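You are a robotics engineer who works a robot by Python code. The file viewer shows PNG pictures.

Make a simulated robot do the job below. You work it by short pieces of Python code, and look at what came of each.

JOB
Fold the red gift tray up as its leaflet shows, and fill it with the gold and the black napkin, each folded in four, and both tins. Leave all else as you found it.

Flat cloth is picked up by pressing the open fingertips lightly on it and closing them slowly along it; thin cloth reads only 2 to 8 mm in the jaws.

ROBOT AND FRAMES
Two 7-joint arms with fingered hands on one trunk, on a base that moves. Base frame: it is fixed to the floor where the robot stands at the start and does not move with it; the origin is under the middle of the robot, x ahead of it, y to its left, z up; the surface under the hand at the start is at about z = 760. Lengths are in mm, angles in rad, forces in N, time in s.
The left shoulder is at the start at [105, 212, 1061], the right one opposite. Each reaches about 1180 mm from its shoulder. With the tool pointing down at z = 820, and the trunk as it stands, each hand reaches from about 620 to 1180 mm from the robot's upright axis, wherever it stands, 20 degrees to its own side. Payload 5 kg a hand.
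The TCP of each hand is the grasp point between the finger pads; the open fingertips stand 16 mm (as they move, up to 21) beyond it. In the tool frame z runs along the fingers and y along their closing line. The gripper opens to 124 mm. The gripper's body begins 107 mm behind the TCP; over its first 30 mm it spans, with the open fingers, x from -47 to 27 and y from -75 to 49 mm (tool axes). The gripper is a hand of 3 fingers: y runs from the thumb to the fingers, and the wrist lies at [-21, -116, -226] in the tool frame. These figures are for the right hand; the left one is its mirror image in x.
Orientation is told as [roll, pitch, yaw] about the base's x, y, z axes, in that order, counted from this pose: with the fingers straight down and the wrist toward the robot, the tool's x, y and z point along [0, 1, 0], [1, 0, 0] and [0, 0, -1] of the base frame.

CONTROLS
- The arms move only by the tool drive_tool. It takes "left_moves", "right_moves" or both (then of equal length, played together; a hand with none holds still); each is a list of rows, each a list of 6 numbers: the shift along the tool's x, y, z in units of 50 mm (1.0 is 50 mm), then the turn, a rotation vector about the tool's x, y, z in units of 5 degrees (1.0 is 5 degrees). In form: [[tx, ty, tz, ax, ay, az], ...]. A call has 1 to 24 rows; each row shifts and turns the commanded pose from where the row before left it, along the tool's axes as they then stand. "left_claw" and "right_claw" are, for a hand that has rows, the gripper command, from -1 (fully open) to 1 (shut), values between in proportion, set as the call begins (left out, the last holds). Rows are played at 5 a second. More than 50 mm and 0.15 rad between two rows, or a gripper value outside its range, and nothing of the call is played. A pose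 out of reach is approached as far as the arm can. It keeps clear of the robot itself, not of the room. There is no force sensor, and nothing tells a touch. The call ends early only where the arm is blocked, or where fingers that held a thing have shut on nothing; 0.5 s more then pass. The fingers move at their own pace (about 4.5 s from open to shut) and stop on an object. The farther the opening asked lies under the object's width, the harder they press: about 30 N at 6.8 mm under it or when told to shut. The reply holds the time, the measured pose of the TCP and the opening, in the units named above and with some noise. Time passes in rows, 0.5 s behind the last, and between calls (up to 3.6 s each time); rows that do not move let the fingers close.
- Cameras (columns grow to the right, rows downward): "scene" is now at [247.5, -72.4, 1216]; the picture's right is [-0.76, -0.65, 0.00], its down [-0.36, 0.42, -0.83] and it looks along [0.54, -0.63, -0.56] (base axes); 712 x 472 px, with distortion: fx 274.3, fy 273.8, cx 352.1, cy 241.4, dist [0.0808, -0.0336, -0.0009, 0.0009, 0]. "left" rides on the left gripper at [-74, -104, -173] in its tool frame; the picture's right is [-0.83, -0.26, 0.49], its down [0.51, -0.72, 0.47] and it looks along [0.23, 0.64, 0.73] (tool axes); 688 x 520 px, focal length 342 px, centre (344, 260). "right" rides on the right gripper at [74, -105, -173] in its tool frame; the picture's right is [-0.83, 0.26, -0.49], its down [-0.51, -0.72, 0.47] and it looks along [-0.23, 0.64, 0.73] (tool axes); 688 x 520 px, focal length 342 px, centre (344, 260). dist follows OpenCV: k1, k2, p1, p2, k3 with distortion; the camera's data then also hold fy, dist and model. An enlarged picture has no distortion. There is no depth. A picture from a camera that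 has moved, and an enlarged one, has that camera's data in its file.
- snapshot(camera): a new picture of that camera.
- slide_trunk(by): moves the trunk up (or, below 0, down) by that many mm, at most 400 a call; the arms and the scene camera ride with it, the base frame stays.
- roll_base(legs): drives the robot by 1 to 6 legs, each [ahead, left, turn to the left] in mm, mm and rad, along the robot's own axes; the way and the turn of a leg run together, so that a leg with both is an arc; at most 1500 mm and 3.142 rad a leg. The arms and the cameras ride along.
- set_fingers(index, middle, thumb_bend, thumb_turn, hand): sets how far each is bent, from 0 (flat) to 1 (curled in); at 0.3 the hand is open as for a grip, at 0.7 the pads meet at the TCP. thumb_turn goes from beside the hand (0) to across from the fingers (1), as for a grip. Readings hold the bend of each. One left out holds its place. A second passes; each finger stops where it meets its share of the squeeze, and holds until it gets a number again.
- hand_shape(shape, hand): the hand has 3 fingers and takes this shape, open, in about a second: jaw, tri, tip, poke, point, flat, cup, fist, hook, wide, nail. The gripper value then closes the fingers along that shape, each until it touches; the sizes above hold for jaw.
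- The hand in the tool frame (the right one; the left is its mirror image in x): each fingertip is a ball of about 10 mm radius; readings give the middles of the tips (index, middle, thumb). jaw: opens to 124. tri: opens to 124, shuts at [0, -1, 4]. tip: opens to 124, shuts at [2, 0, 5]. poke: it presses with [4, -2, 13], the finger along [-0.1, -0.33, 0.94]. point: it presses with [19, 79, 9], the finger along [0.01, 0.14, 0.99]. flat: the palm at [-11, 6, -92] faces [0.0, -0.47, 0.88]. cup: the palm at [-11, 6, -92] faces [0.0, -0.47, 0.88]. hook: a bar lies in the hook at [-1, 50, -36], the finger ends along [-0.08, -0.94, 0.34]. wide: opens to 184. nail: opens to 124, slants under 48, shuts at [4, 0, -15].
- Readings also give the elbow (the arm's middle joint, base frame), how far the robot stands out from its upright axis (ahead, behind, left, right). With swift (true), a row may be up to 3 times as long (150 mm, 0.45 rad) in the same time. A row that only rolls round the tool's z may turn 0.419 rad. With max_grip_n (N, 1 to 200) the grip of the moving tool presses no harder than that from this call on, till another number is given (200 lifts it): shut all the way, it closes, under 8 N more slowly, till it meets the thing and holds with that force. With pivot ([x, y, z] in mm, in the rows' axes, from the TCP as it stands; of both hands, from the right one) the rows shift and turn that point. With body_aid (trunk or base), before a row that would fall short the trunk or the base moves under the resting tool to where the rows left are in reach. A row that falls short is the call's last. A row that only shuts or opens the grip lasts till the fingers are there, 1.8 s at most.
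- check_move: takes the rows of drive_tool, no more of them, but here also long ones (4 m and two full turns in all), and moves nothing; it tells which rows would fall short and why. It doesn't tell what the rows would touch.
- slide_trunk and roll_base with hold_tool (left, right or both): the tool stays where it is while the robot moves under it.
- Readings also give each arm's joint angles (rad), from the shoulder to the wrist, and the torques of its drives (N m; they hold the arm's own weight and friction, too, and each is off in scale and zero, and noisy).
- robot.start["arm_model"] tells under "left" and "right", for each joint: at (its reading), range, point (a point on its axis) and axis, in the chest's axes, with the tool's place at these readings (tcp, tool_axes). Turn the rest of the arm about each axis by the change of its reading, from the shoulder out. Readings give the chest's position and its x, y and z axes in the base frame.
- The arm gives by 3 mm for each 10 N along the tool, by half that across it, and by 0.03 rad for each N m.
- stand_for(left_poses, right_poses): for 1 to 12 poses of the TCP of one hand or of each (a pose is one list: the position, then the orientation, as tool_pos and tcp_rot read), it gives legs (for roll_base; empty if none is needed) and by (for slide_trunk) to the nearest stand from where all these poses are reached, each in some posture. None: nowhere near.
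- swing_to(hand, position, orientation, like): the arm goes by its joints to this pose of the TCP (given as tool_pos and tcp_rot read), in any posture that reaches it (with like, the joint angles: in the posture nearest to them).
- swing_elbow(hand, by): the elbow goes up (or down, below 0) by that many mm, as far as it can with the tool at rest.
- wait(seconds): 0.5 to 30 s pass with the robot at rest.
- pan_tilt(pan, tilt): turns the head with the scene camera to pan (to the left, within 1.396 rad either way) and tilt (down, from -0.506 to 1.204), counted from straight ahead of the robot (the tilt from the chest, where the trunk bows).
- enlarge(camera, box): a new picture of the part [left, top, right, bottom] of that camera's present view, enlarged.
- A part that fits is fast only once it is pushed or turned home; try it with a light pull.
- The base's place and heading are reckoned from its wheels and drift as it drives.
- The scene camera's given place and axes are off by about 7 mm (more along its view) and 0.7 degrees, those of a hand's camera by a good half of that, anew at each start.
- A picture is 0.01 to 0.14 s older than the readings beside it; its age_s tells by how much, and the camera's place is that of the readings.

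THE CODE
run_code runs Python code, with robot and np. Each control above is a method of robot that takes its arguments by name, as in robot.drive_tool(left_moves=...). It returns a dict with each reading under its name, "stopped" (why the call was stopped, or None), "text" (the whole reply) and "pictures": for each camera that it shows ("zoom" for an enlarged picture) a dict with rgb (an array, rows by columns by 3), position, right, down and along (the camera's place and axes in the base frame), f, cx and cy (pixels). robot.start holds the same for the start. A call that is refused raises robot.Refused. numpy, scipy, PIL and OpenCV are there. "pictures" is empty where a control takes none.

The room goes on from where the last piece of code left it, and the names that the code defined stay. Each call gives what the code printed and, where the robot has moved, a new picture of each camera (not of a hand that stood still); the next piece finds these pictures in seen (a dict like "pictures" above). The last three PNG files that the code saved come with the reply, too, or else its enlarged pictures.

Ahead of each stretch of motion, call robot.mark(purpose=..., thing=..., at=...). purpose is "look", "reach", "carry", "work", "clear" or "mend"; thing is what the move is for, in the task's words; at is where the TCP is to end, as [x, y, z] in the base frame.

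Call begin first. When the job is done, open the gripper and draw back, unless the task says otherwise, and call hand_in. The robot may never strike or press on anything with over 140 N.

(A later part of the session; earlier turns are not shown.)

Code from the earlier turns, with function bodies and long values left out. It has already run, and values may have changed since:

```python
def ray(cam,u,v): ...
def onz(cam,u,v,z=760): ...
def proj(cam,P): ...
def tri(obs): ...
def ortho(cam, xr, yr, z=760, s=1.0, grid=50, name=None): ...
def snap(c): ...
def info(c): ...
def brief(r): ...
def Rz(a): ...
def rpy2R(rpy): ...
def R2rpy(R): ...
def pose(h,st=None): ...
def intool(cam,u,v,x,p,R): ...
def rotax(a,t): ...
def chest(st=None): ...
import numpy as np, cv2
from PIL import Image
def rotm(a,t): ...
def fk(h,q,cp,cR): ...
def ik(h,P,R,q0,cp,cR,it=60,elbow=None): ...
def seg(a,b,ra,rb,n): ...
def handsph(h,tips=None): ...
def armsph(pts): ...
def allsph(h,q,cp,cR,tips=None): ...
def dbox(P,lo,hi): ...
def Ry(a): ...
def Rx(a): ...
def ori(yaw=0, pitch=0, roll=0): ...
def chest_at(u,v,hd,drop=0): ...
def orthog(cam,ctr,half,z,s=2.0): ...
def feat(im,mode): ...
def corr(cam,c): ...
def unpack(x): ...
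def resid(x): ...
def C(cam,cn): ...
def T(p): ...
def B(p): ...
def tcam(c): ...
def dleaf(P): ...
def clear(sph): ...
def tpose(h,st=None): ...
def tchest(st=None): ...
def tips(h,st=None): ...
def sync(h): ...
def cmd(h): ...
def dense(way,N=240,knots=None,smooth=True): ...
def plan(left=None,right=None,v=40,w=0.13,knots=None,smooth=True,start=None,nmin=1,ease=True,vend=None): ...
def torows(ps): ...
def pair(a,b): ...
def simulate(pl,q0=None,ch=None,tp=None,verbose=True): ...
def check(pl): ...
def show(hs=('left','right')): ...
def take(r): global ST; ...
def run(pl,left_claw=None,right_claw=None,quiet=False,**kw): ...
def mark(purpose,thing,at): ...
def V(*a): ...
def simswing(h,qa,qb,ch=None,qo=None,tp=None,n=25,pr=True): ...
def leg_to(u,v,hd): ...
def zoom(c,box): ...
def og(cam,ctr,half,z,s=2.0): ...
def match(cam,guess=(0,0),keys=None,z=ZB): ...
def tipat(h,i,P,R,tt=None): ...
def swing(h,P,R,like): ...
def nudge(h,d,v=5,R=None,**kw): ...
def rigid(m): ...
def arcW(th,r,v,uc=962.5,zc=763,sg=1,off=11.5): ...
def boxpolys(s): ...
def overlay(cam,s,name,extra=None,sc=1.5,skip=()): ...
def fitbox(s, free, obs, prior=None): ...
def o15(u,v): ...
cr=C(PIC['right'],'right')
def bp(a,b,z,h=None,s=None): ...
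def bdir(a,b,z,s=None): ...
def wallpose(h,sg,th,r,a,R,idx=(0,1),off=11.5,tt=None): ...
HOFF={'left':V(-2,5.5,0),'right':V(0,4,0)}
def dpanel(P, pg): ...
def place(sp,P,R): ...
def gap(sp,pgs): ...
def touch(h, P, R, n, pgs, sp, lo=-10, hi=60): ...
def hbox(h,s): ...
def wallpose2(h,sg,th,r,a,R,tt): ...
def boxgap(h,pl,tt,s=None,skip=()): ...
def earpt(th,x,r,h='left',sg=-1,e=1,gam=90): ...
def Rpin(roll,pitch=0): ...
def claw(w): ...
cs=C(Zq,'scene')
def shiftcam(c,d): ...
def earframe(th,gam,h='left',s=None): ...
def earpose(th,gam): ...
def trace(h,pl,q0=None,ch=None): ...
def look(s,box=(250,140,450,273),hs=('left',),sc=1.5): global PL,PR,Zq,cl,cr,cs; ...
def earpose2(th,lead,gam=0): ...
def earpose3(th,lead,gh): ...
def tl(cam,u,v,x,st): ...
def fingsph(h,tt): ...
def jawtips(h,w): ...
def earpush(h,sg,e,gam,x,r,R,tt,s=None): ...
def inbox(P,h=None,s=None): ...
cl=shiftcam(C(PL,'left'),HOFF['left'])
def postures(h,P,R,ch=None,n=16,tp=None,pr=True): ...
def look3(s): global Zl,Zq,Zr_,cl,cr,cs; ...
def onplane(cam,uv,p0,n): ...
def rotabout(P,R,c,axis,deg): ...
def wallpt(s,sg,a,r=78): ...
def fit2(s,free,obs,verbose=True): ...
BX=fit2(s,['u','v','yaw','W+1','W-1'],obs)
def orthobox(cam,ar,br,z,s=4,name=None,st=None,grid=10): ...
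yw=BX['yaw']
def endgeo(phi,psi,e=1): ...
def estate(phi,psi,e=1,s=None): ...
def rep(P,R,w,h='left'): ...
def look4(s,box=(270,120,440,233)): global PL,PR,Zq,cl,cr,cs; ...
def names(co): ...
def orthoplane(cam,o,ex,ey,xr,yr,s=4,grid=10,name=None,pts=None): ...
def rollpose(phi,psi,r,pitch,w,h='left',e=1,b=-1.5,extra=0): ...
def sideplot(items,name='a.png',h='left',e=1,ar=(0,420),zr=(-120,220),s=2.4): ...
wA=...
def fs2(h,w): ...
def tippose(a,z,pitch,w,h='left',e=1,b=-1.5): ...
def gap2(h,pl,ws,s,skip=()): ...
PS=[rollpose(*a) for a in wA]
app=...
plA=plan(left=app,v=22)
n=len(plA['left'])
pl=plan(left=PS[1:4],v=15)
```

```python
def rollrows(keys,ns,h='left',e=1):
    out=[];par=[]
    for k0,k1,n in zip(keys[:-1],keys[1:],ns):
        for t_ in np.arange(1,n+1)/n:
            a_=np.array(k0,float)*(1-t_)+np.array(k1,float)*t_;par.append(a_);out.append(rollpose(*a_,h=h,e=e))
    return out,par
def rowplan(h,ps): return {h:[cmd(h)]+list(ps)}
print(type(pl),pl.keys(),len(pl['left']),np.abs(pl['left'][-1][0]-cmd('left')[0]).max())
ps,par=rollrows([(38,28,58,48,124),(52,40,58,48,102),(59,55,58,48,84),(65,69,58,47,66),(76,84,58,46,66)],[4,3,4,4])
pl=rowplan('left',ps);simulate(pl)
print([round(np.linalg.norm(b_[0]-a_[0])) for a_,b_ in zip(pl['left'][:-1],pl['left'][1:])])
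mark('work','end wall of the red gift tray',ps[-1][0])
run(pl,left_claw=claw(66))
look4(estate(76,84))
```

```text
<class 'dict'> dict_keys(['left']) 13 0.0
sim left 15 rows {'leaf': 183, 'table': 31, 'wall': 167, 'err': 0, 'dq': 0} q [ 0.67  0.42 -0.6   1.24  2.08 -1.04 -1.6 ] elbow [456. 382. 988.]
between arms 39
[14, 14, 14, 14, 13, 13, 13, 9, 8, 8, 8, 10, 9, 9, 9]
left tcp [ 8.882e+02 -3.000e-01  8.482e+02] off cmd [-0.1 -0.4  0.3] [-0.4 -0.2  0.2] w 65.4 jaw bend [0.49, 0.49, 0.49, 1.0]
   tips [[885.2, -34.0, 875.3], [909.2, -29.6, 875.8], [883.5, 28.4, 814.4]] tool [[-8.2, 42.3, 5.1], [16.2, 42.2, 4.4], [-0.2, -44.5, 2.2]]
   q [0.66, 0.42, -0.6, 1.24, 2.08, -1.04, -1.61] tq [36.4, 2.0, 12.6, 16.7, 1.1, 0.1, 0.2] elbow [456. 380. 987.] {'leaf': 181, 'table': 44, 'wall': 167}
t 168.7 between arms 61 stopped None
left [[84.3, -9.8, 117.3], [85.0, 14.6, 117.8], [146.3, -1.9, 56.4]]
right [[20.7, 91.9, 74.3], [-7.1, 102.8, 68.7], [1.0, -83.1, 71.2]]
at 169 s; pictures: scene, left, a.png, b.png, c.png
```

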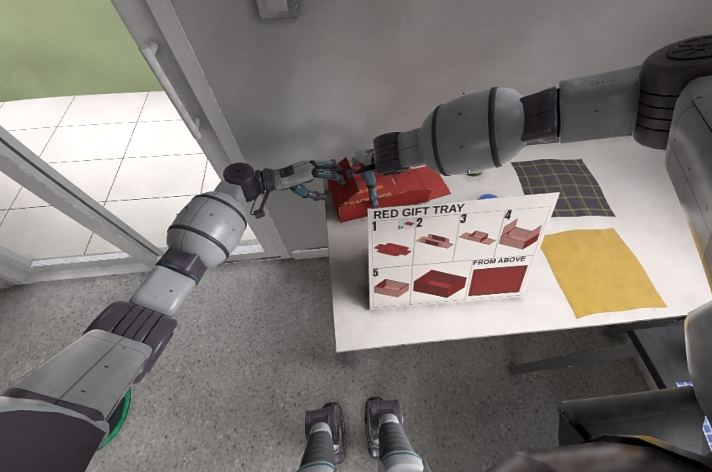

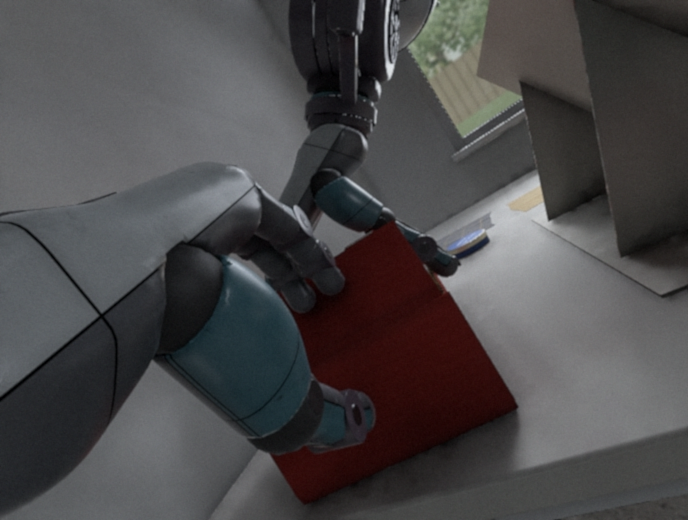

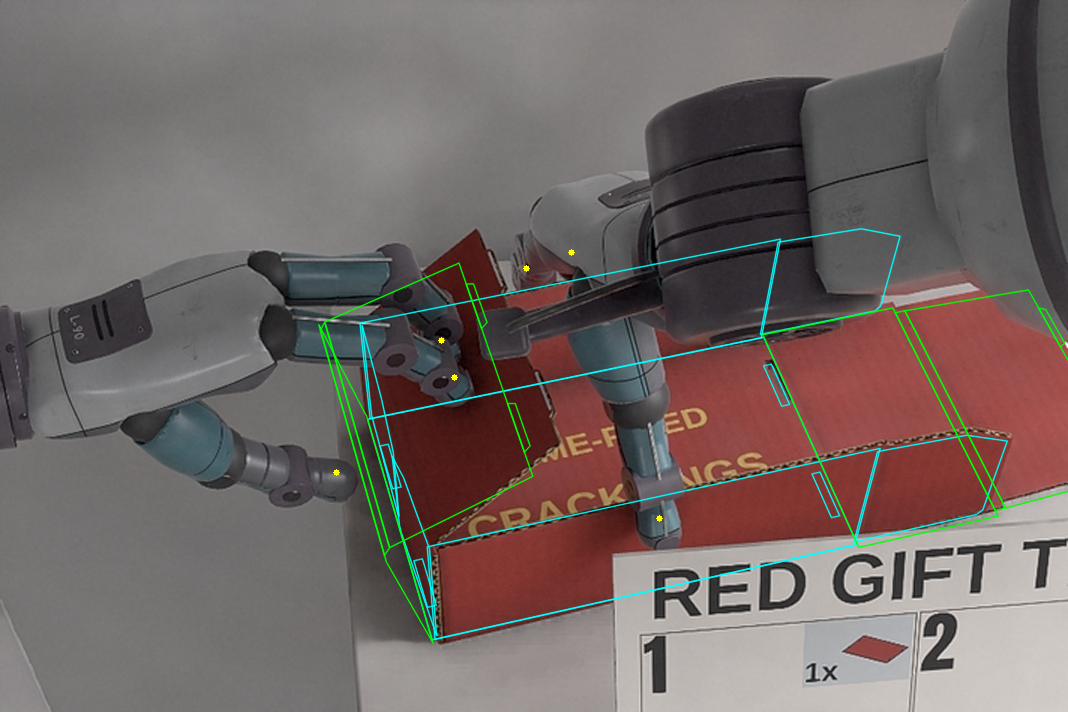

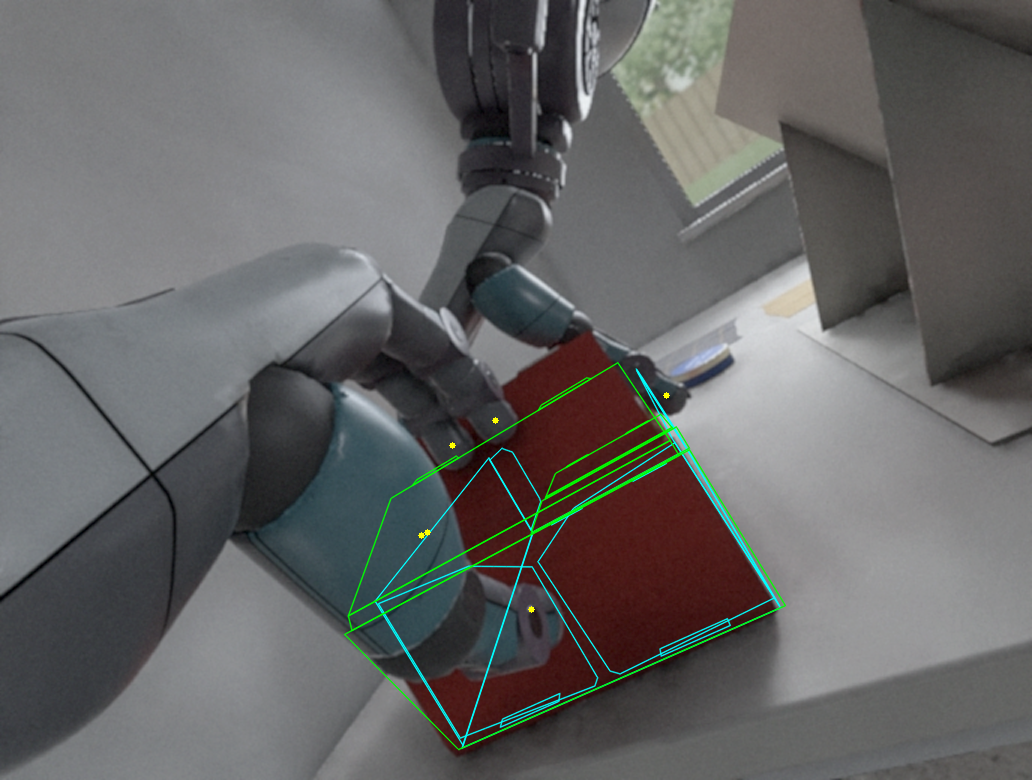

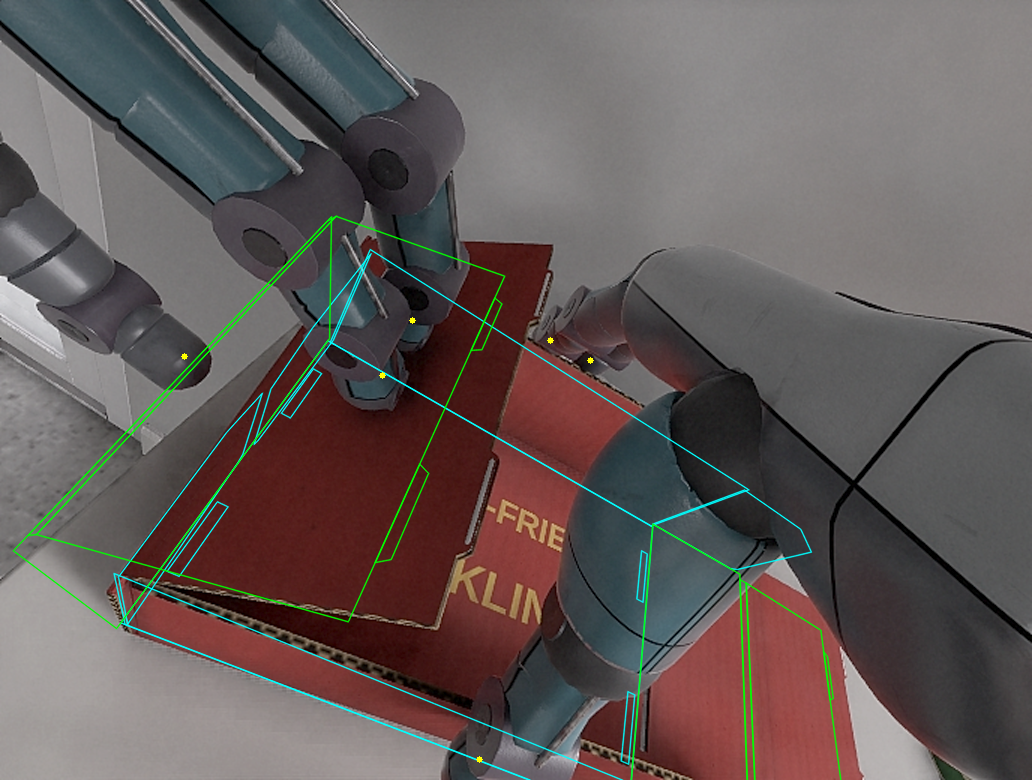

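```python
def innerpt(s,b,r=76,e=1):
    hh,t,s_,d=endgeo(s['phi'],s['psi']);c_=s_+r*d;return bp(e*c_[0],b,c_[1],s=s)
def toppt(s,b,e=1):
    hh,t,s_,d=endgeo(s['phi'],s['psi']);return bp(e*t[0],b,t[1],s=s)
s=dict(BX,phi=90,psi=52)
obs=[(cs,(476,229),lambda q:innerpt(q,71)),(cs,(560,440),lambda q:innerpt(q,-71)),(cr,(552,245),lambda q:innerpt(q,71)),(cr,(438,627),lambda q:innerpt(q,-71)),(cl,(590,330),lambda q:innerpt(q,-71)),
(cl,(777,610),lambda q:bp(118,-78.5,-2,s=q)),(cl,(455,755),lambda q:bp(118,78.5,-2,s=q)),(cl,(675,440),lambda q:toppt(q,-78.5)),(cr,(110,588),lambda q:toppt(q,-78.5)),(cs,(440,642),lambda q:bp(117,-78.5,-1,s=q)),(cs,(1011,434),lambda q:wallpt(q,-1,-187.5,53))][:-1]
s=fit2(s,['u','v','phi','psi'],obs)
BX['u']=s['u'];BX['v']=s['v']
look4(estate(s['phi'],s['psi']),box=(300,140,420,220))
```

```text
{'u': np.float64(912.8), 'v': np.float64(-122.3), 'phi': np.float64(90.2), 'psi': np.float64(53.0)} [[1.2, -2.3], [-2.3, -0.5], [1.2, 4.2], [-3.1, -2.1], [1.1, -1.4], [2.2, -0.2], [1.6, -1.8], [-0.4, -2.4], [1.2, -2.7], [-2.0, -1.2]]
left [[86.6, -11.8, 117.3], [87.3, 12.6, 117.8], [148.6, -3.8, 56.4]]
right [[23.0, 90.0, 74.3], [-4.8, 100.9, 68.7], [3.3, -85.0, 71.2]]
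at 169 s; pictures: a.png, b.png, c.png
```

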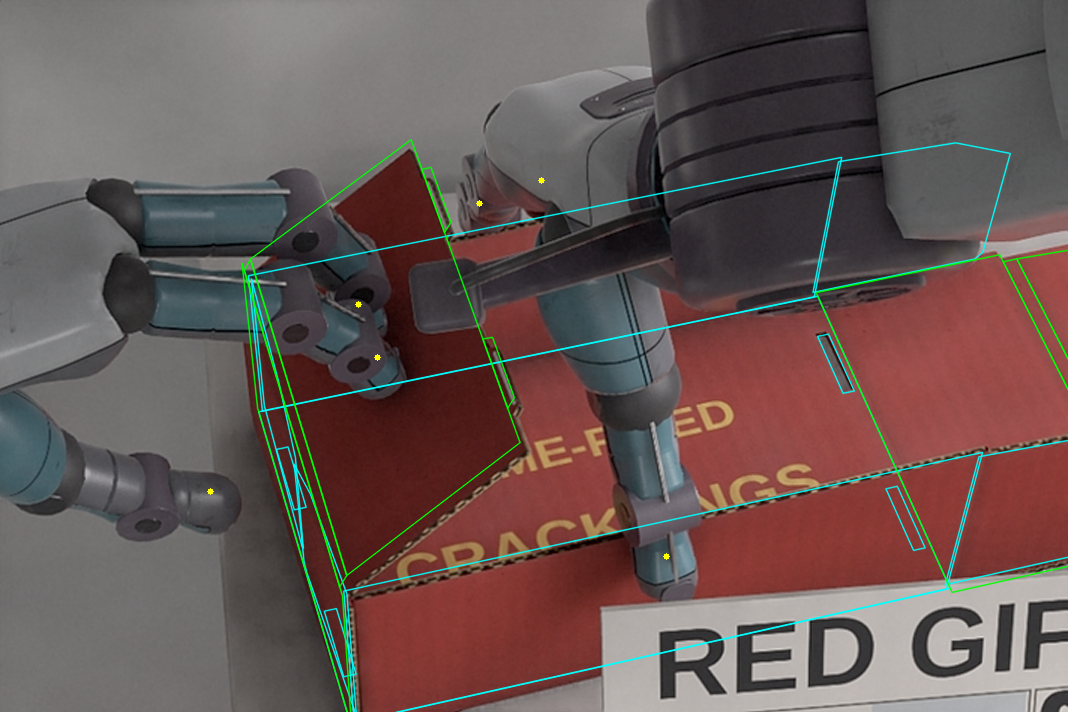

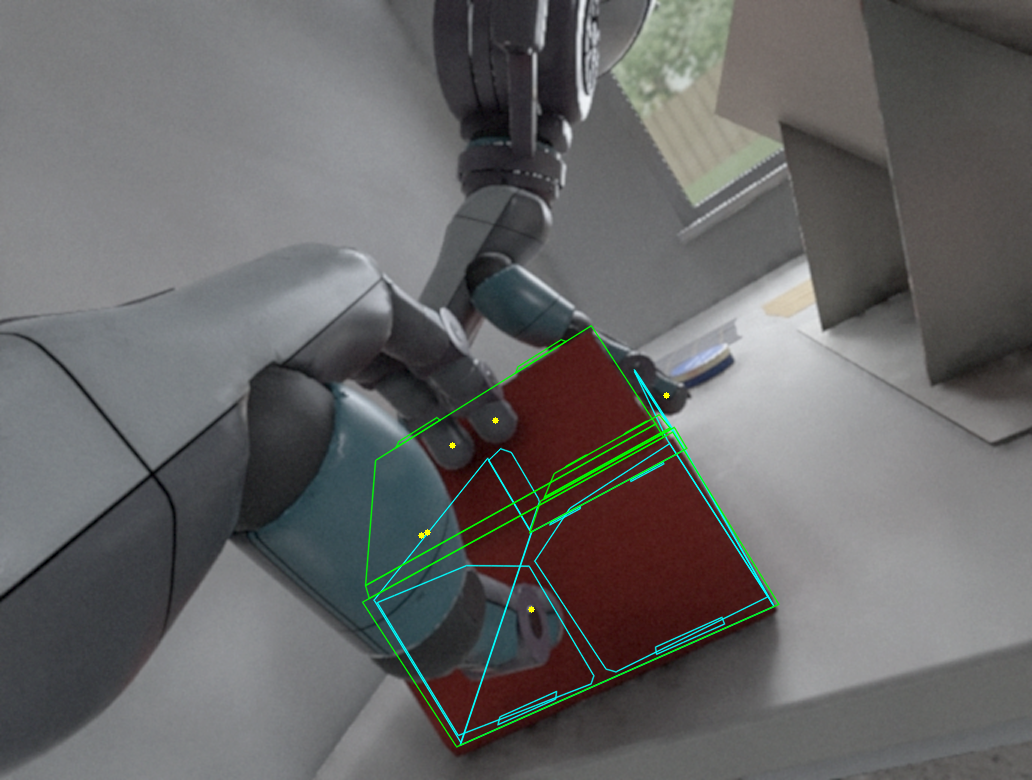

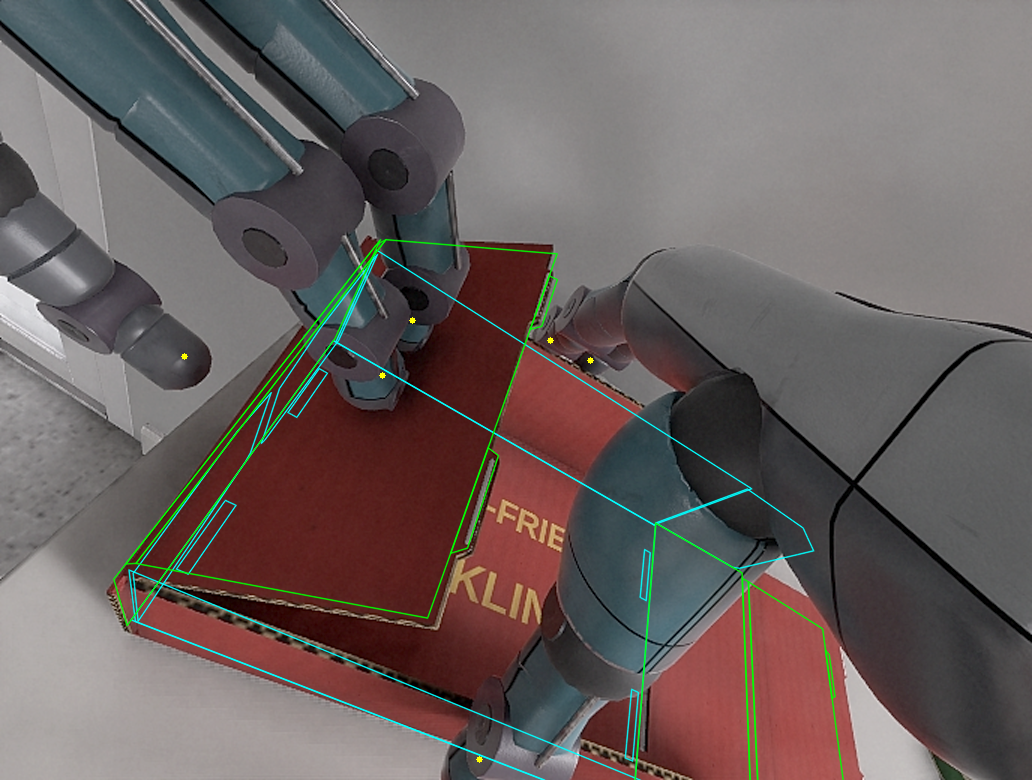

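```python
mark('work','long walls of the red gift tray',cmd('right')[0])
take(robot.set_fingers(hand='right',index=0.15,middle=0.17));show(('right',))
ps,par=rollrows([(90,53,43,46,66),(90,68,49,41,66),(90,82,53,35,66)],[3,3])
for a_,(P,R) in zip(par,ps):
    th=inbox(P+R@jawtips('left',a_[4])[2],'left');print(a_.round(0),rep(P,R,a_[4]),'thumb gap %.1f'%(th[0]-128.3))
Z1=zoom('scene',[310,165,380,235]);c1=C(Z1,'scene');PR=snap('right');cr=shiftcam(C(PR,'right'),HOFF['right'])
i1=orthobox(c1,(0,140),(-95,95),77.5,4);i2=orthobox(cr,(0,140),(-95,95),77.5,4)
Image.fromarray(np.hstack([i1,i2])).save('a.png')
Zr=zoom('right',[40,330,240,480]);Image.fromarray(Zr['rgb']).save('b.png')
```

```text
right tcp [ 910.1 -106.2  832.8] off cmd [ 0.5  0.3 -0. ] [ 0.  -0.  -0.1] w 166.4 fingers bend [0.15, 0.17, 0.1, 1.0]
   tips [[1002.3, -77.7, 841.4], [1011.5, -107.3, 835.2], [827.8, -128.4, 836.4]] tool [[14.2, 95.5, -7.9], [-16.5, 100.1, -1.7], [-9.5, -84.7, -4.2]]
   q [1.6, 0.63, -2.05, 1.7, 0.57, -0.82, 1.5] tq [38.4, 2.4, 16.6, -1.7, -0.5, 0.1, 1.0] elbow [ 616. -475. 1291.] {'leaf': 61, 'table': 63, 'wall': 78}
t 169.7 between arms 59 stopped None
[90. 58. 45. 44. 66.] [[84.5, -10.0, 121.1], [146.7, -1.5, 62.4]] thumb gap 18.4
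[90. 63. 47. 43. 66.] [[79.4, -10.0, 119.3], [143.3, -1.5, 62.5]] thumb gap 15.0
[90. 68. 49. 41. 66.] [[74.4, -10.0, 116.8], [139.9, -1.5, 61.8]] thumb gap 11.6
[90. 73. 50. 39. 66.] [[70.4, -10.0, 114.0], [137.8, -1.5, 61.3]] thumb gap 9.5
[90. 77. 52. 37. 66.] [[66.6, -10.0, 110.5], [135.8, -1.5, 60.3]] thumb gap 7.5
[90. 82. 53. 35. 66.] [[63.1, -10.0, 106.9], [134.0, -1.5, 59.1]] thumb gap 5.7
at 170 s; pictures: scene, right, a.png, b.png
```

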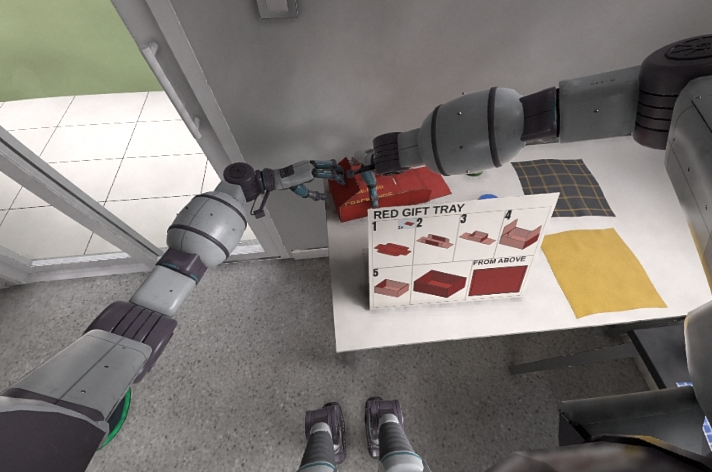

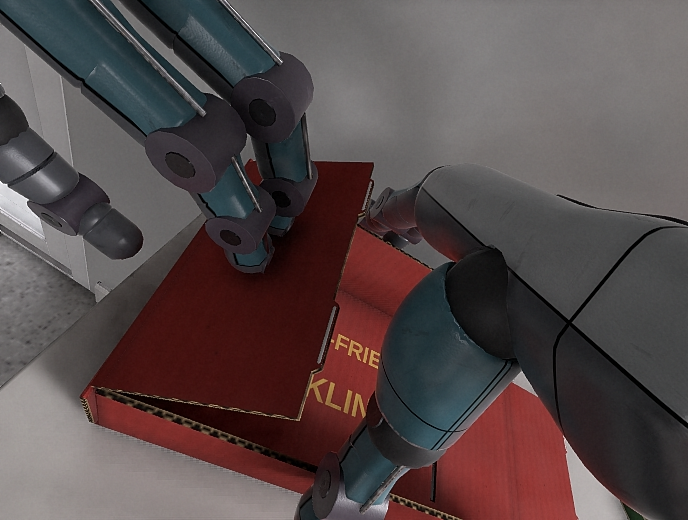

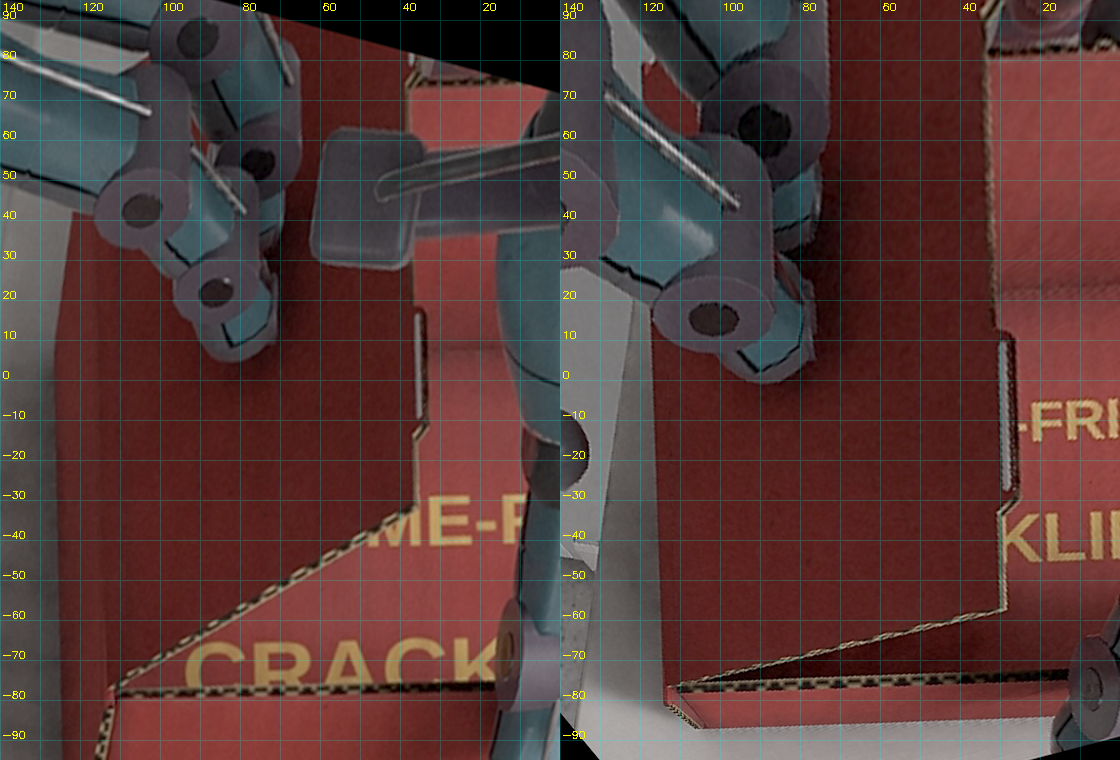

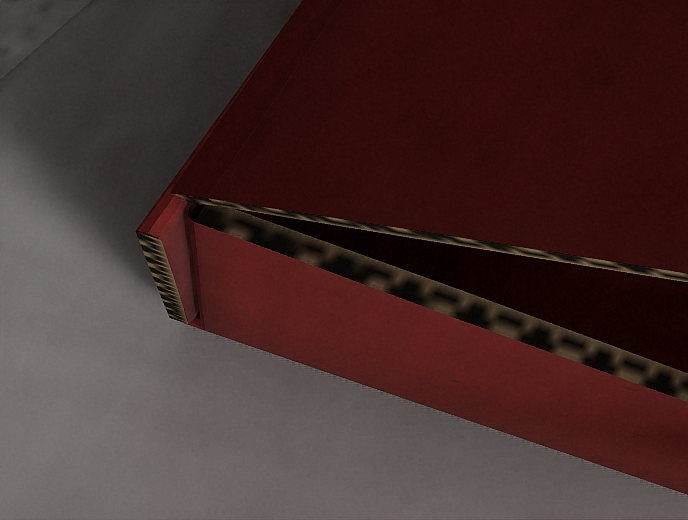

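```python
from scipy.optimize import brentq
def thumbgap(psi,r,pitch,w,h='left',e=1):
    P,R=rollpose(90,psi,r,pitch,w,h=h,e=e);return e*inbox(P+R@jawtips(h,w)[2],h)[0]-128.5
keys=[(90,53,43,46,66)]
for psi,r,g in ((66,48,6),(78,52,1),(90,54,0),(102,55,-0.5)):
    pt=brentq(lambda p_:thumbgap(psi,r,p_,66)-g,10,60,xtol=0.1);keys.append((90,psi,r,pt,66))
print(np.round(keys,1))
ps,par=rollrows(keys,[2,2,3,3]);pl=rowplan('left',ps);simulate(pl)
mark('work','inner wall of the red gift tray',ps[-1][0])
run(pl)
look4(estate(90,102),box=(300,140,420,220))
```

```text
[[ 90.   53.   43.   46.   66. ]
 [ 90.   66.   48.   48.4  66. ]
 [ 90.   78.   52.   43.   66. ]
 [ 90.   90.   54.   36.6  66. ]
 [ 90.  102.   55.   32.8  66. ]]
sim left 10 rows {'leaf': 179, 'table': 30, 'wall': 157, 'err': 0, 'dq': 0} q [ 0.76  0.44 -0.76  1.28  1.87 -0.93 -1.39] elbow [ 486.  386. 1011.]
between arms 47
left tcp [894.  -26.6 826.5] off cmd [-0.4 -0.8 -0.1] [-0.2 -0.1  0.2] w 65.8 jaw bend [0.49, 0.48, 0.49, 1.0]
   tips [[891.9, -65.6, 845.2], [915.7, -63.6, 845.0], [888.1, 9.1, 800.4]] tool [[-8.2, 42.3, 5.1], [15.7, 43.6, 6.3], [-0.2, -44.5, 2.2]]
   q [0.75, 0.43, -0.74, 1.28, 1.86, -0.94, -1.39] tq [37.6, 2.8, 14.8, 15.8, 1.0, 0.2, 0.3] elbow [ 484.  383. 1007.] {'leaf': 179, 'table': 30, 'wall': 158}
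t 172.3 between arms 51 stopped None
left [[54.4, -10.1, 87.2], [52.7, 13.8, 87.0], [128.8, -2.2, 42.4]]
right [[21.1, 96.3, 78.7], [-3.6, 99.0, 70.4], [3.3, -85.1, 71.9]]
at 173 s; pictures: scene, right, left, a.png, b.png, c.png
```

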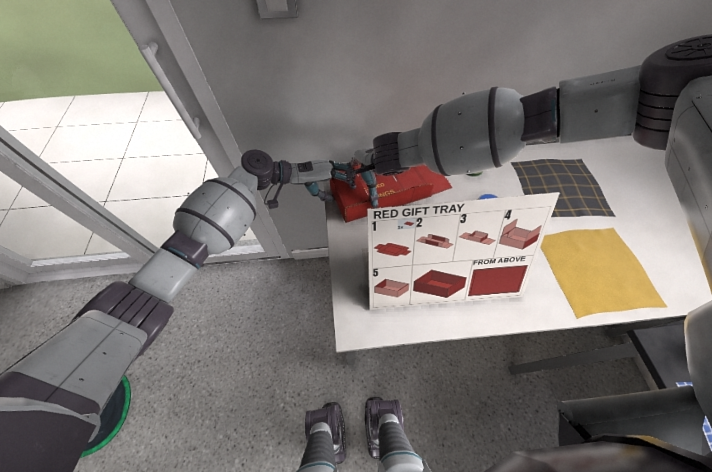

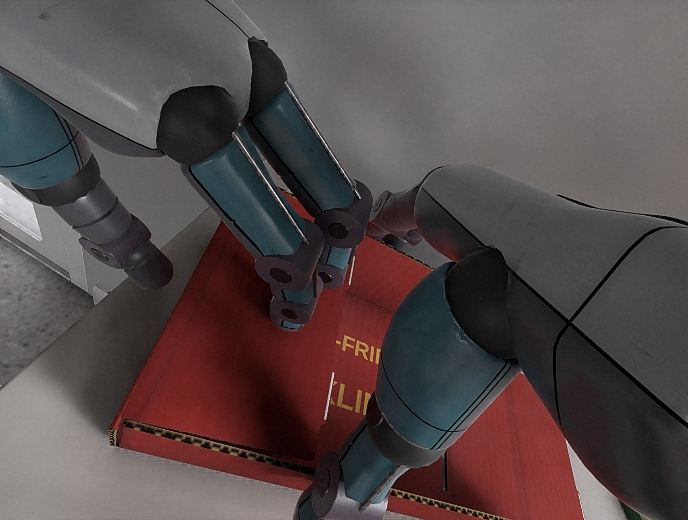

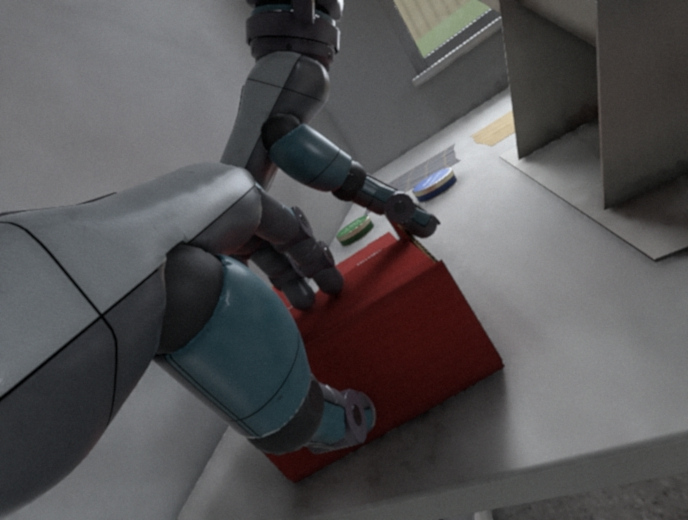

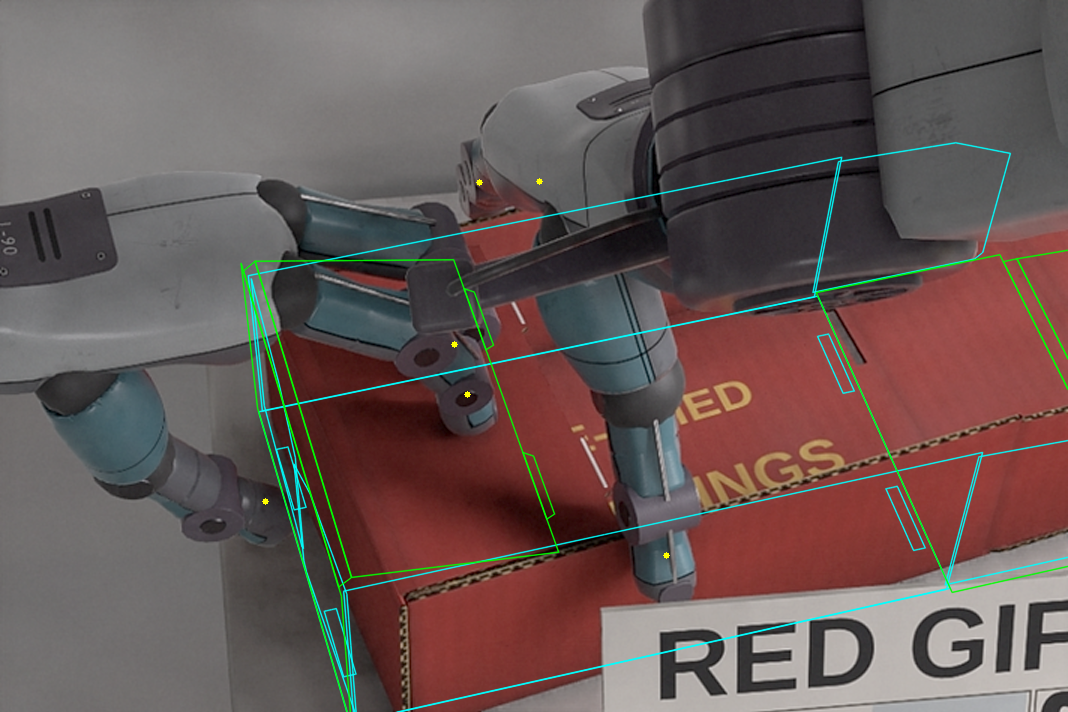

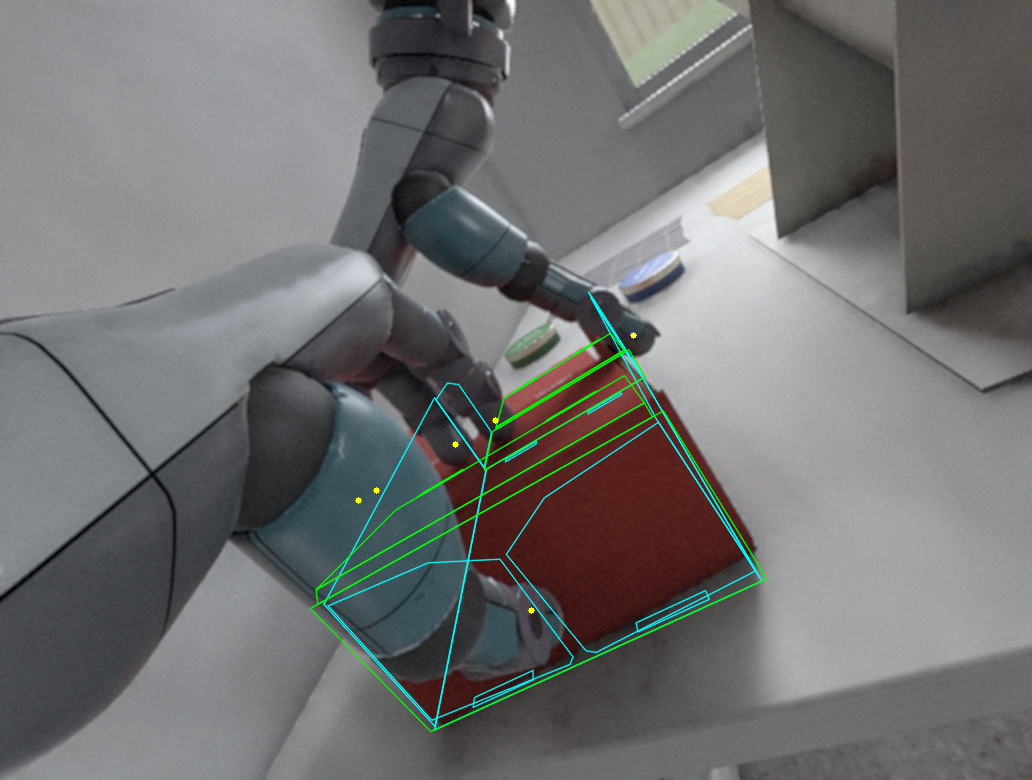

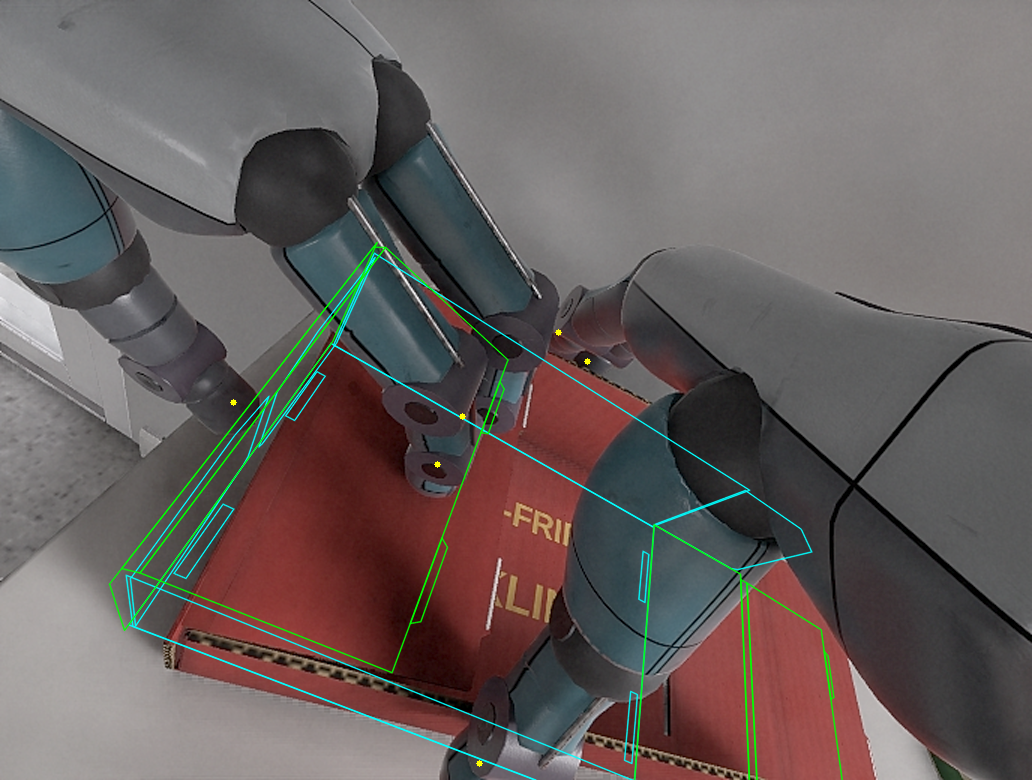

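```python
s=dict(BX,phi=90,psi=102)
obs=[(cs,(404,597),lambda q:toppt(q,-78.5)),(cs,(849,337),lambda q:bp(-112,40.5,0,s=q)),(cs,(594,462),lambda q:innerpt(q,-40.5,77)),
(cl,(755,548),lambda q:bp(118,-78.5,-2,s=q)),(cl,(443,716),lambda q:bp(118,78.5,-2,s=q)),(cl,(662,392),lambda q:toppt(q,-78.5)),(cr,(166,642),lambda q:toppt(q,-78.5)),(cr,(493,594),lambda q:innerpt(q,-40.5,77)),(cr,(527,405),lambda q:innerpt(q,40.5,77))]
s=fit2(s,['u','v','yaw','psi'],obs)
for k in ('u','v','yaw'): BX[k]=s[k]
BX['W+1']=88;BX['W-1']=90
look4(estate(s['phi'],s['psi']),box=(300,140,450,240))
```

```text
{'u': np.float64(918.2), 'v': np.float64(-135.2), 'yaw': np.float64(13.0), 'psi': np.float64(93.4)} [[-1.1, 0.0], [0.5, 0.1], [-2.9, -3.1], [2.8, -1.5], [1.4, -1.1], [0.9, -2.4], [2.9, -2.1], [-2.3, -0.9], [-0.2, 1.5]]
left [[68.8, -8.5, 87.2], [65.4, 15.2, 87.0], [142.4, 4.7, 42.4]]
right [[28.0, 95.3, 78.7], [3.1, 96.1, 70.4], [23.3, -87.0, 71.9]]
at 173 s; pictures: a.png, b.png, c.png
```

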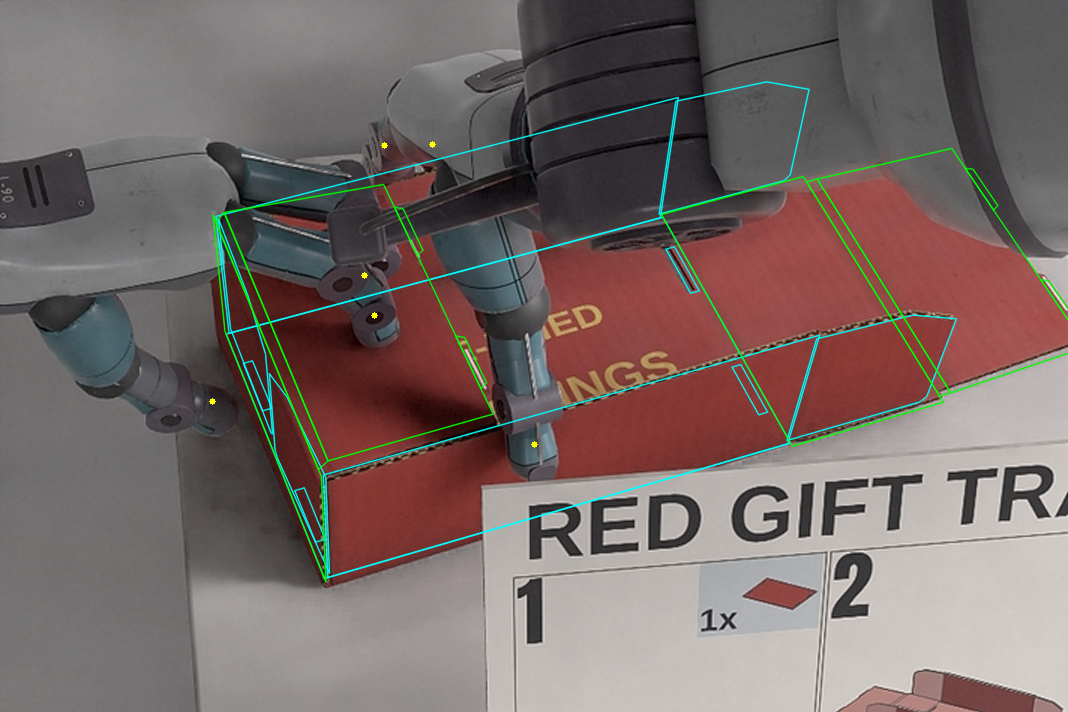

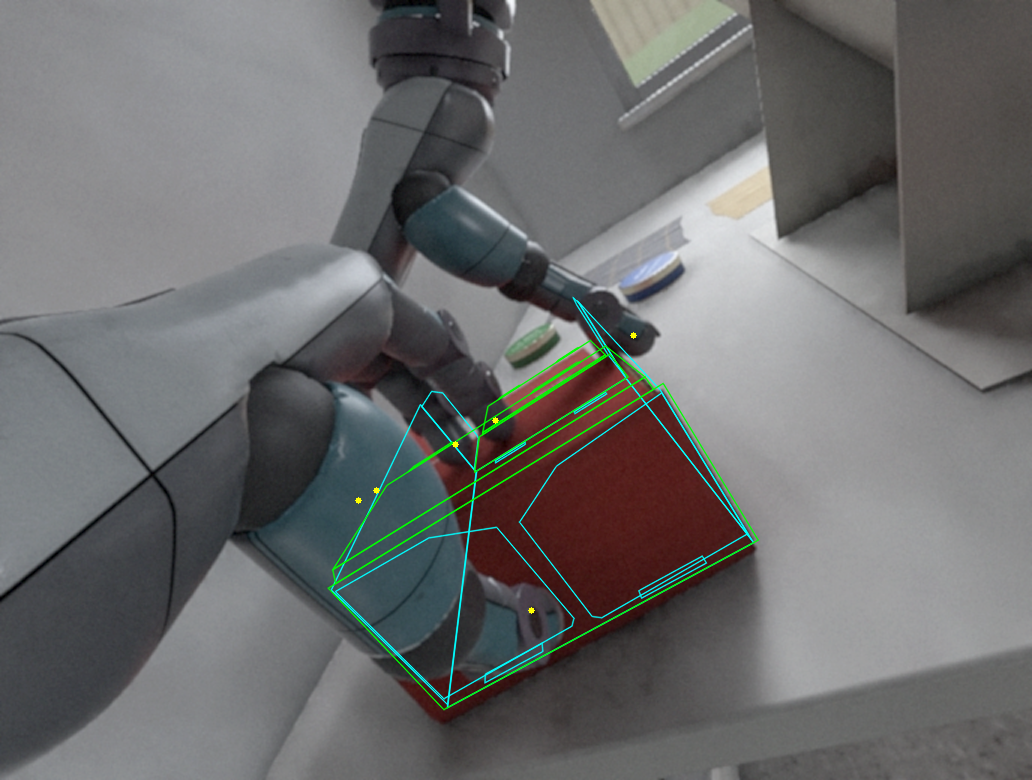

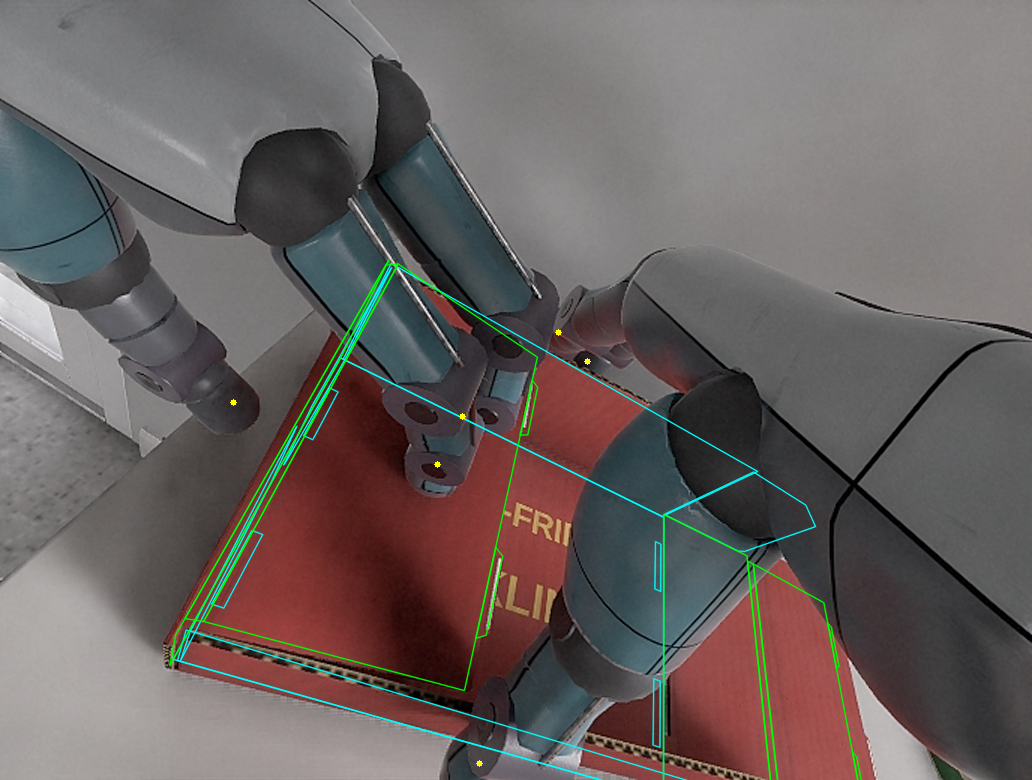

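```python
def bright(Z,name,g=0.6): Image.fromarray(np.clip((Z['rgb']/255.)**g*255,0,255).astype(np.uint8)).save(name)
bright(zoom('right',[240,150,420,290]),'a.png');bright(zoom('right',[100,380,340,500]),'b.png');bright(zoom('scene',[325,155,385,205]),'c.png')
```

```text
at 173 s; pictures: a.png, b.png, c.png
```

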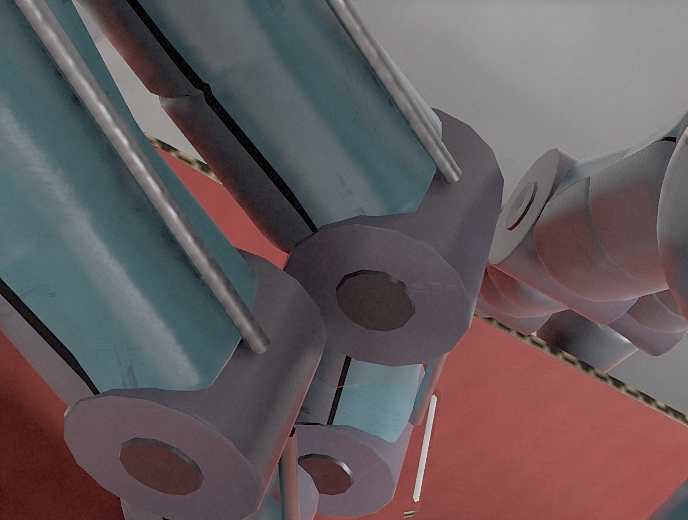

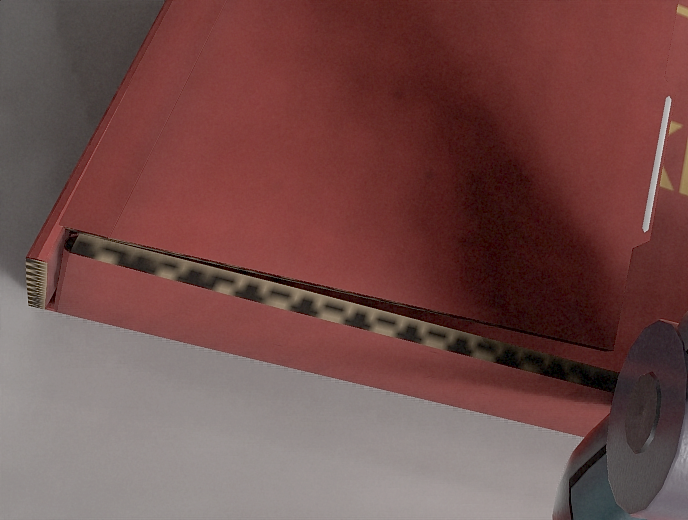

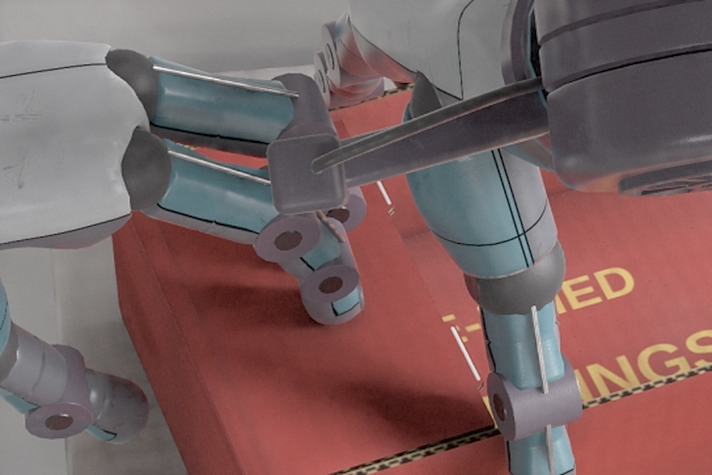

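```python
yw=13.0
def blend(ps,h,nb=4):
    # ease from the present commanded pose into the planned rows
    from scipy.spatial.transform import Rotation as Ro
    p_,R_=cmd(h);P0,Q0=ps[0];dp=p_-P0;dr=Ro.from_matrix(R_@Q0.T).as_rotvec();out=[]
    for i,(P,R) in enumerate(ps[1:],1):
        f=max(0,1-i/nb);out.append((P+dp*f,Ro.from_rotvec(dr*f).as_matrix()@R))
    print('blend',dp.round(1),np.degrees(dr).round(1));return out
keys=[(90,98,45,33,66),(90,104,45,31,55),(90,118,45,24,47),(90,135,45,15,39)]
ps,par=rollrows(keys,[2,2,2]);ps=[rollpose(*keys[0])]+ps
for a_,(P,R) in zip([keys[0]]+par,ps):
    th=inbox(P+R@jawtips('left',a_[4])[2],'left');print(np.round(a_),rep(P,R,a_[4]),'thumb gap %.1f'%(th[0]-128.3))
pl=rowplan('left',blend(ps,'left',5));simulate(pl)
```

```text
[90 98 45 33 66] [[65.8, -10.0, 92.7], [138.3, -1.5, 47.4]] thumb gap 10.0
[ 90. 101.  45.  32.  60.] [[65.3, -10.0, 90.1], [133.9, -1.5, 49.0]] thumb gap 5.6
[ 90. 104.  45.  31.  55.] [[64.8, -10.0, 87.5], [129.5, -1.5, 50.4]] thumb gap 1.2
[ 90. 111.  45.  28.  51.] [[64.4, -10.0, 81.1], [127.7, -1.5, 49.9]] thumb gap -0.6
[ 90. 118.  45.  24.  47.] [[64.8, -10.0, 74.8], [126.2, -1.5, 49.1]] thumb gap -2.1
[ 90. 126.  45.  20.  43.] [[66.3, -10.0, 67.3], [125.8, -1.5, 47.9]] thumb gap -2.5
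[ 90. 135.  45.  15.  39.] [[69.1, -10.0, 60.0], [126.0, -1.5, 46.3]] thumb gap -2.3
blend [ 3.5  4.2 -5.4] [ 0.2  0.  -4.1]
sim left 6 rows {'leaf': 172, 'table': 30, 'wall': 158, 'err': 0, 'dq': 1} q [ 0.88  0.47 -0.96  1.39  1.49 -0.86 -0.92] elbow [ 519.  396. 1044.]
between arms 27
at 173 s; pictures: none, as the robot has not moved
```

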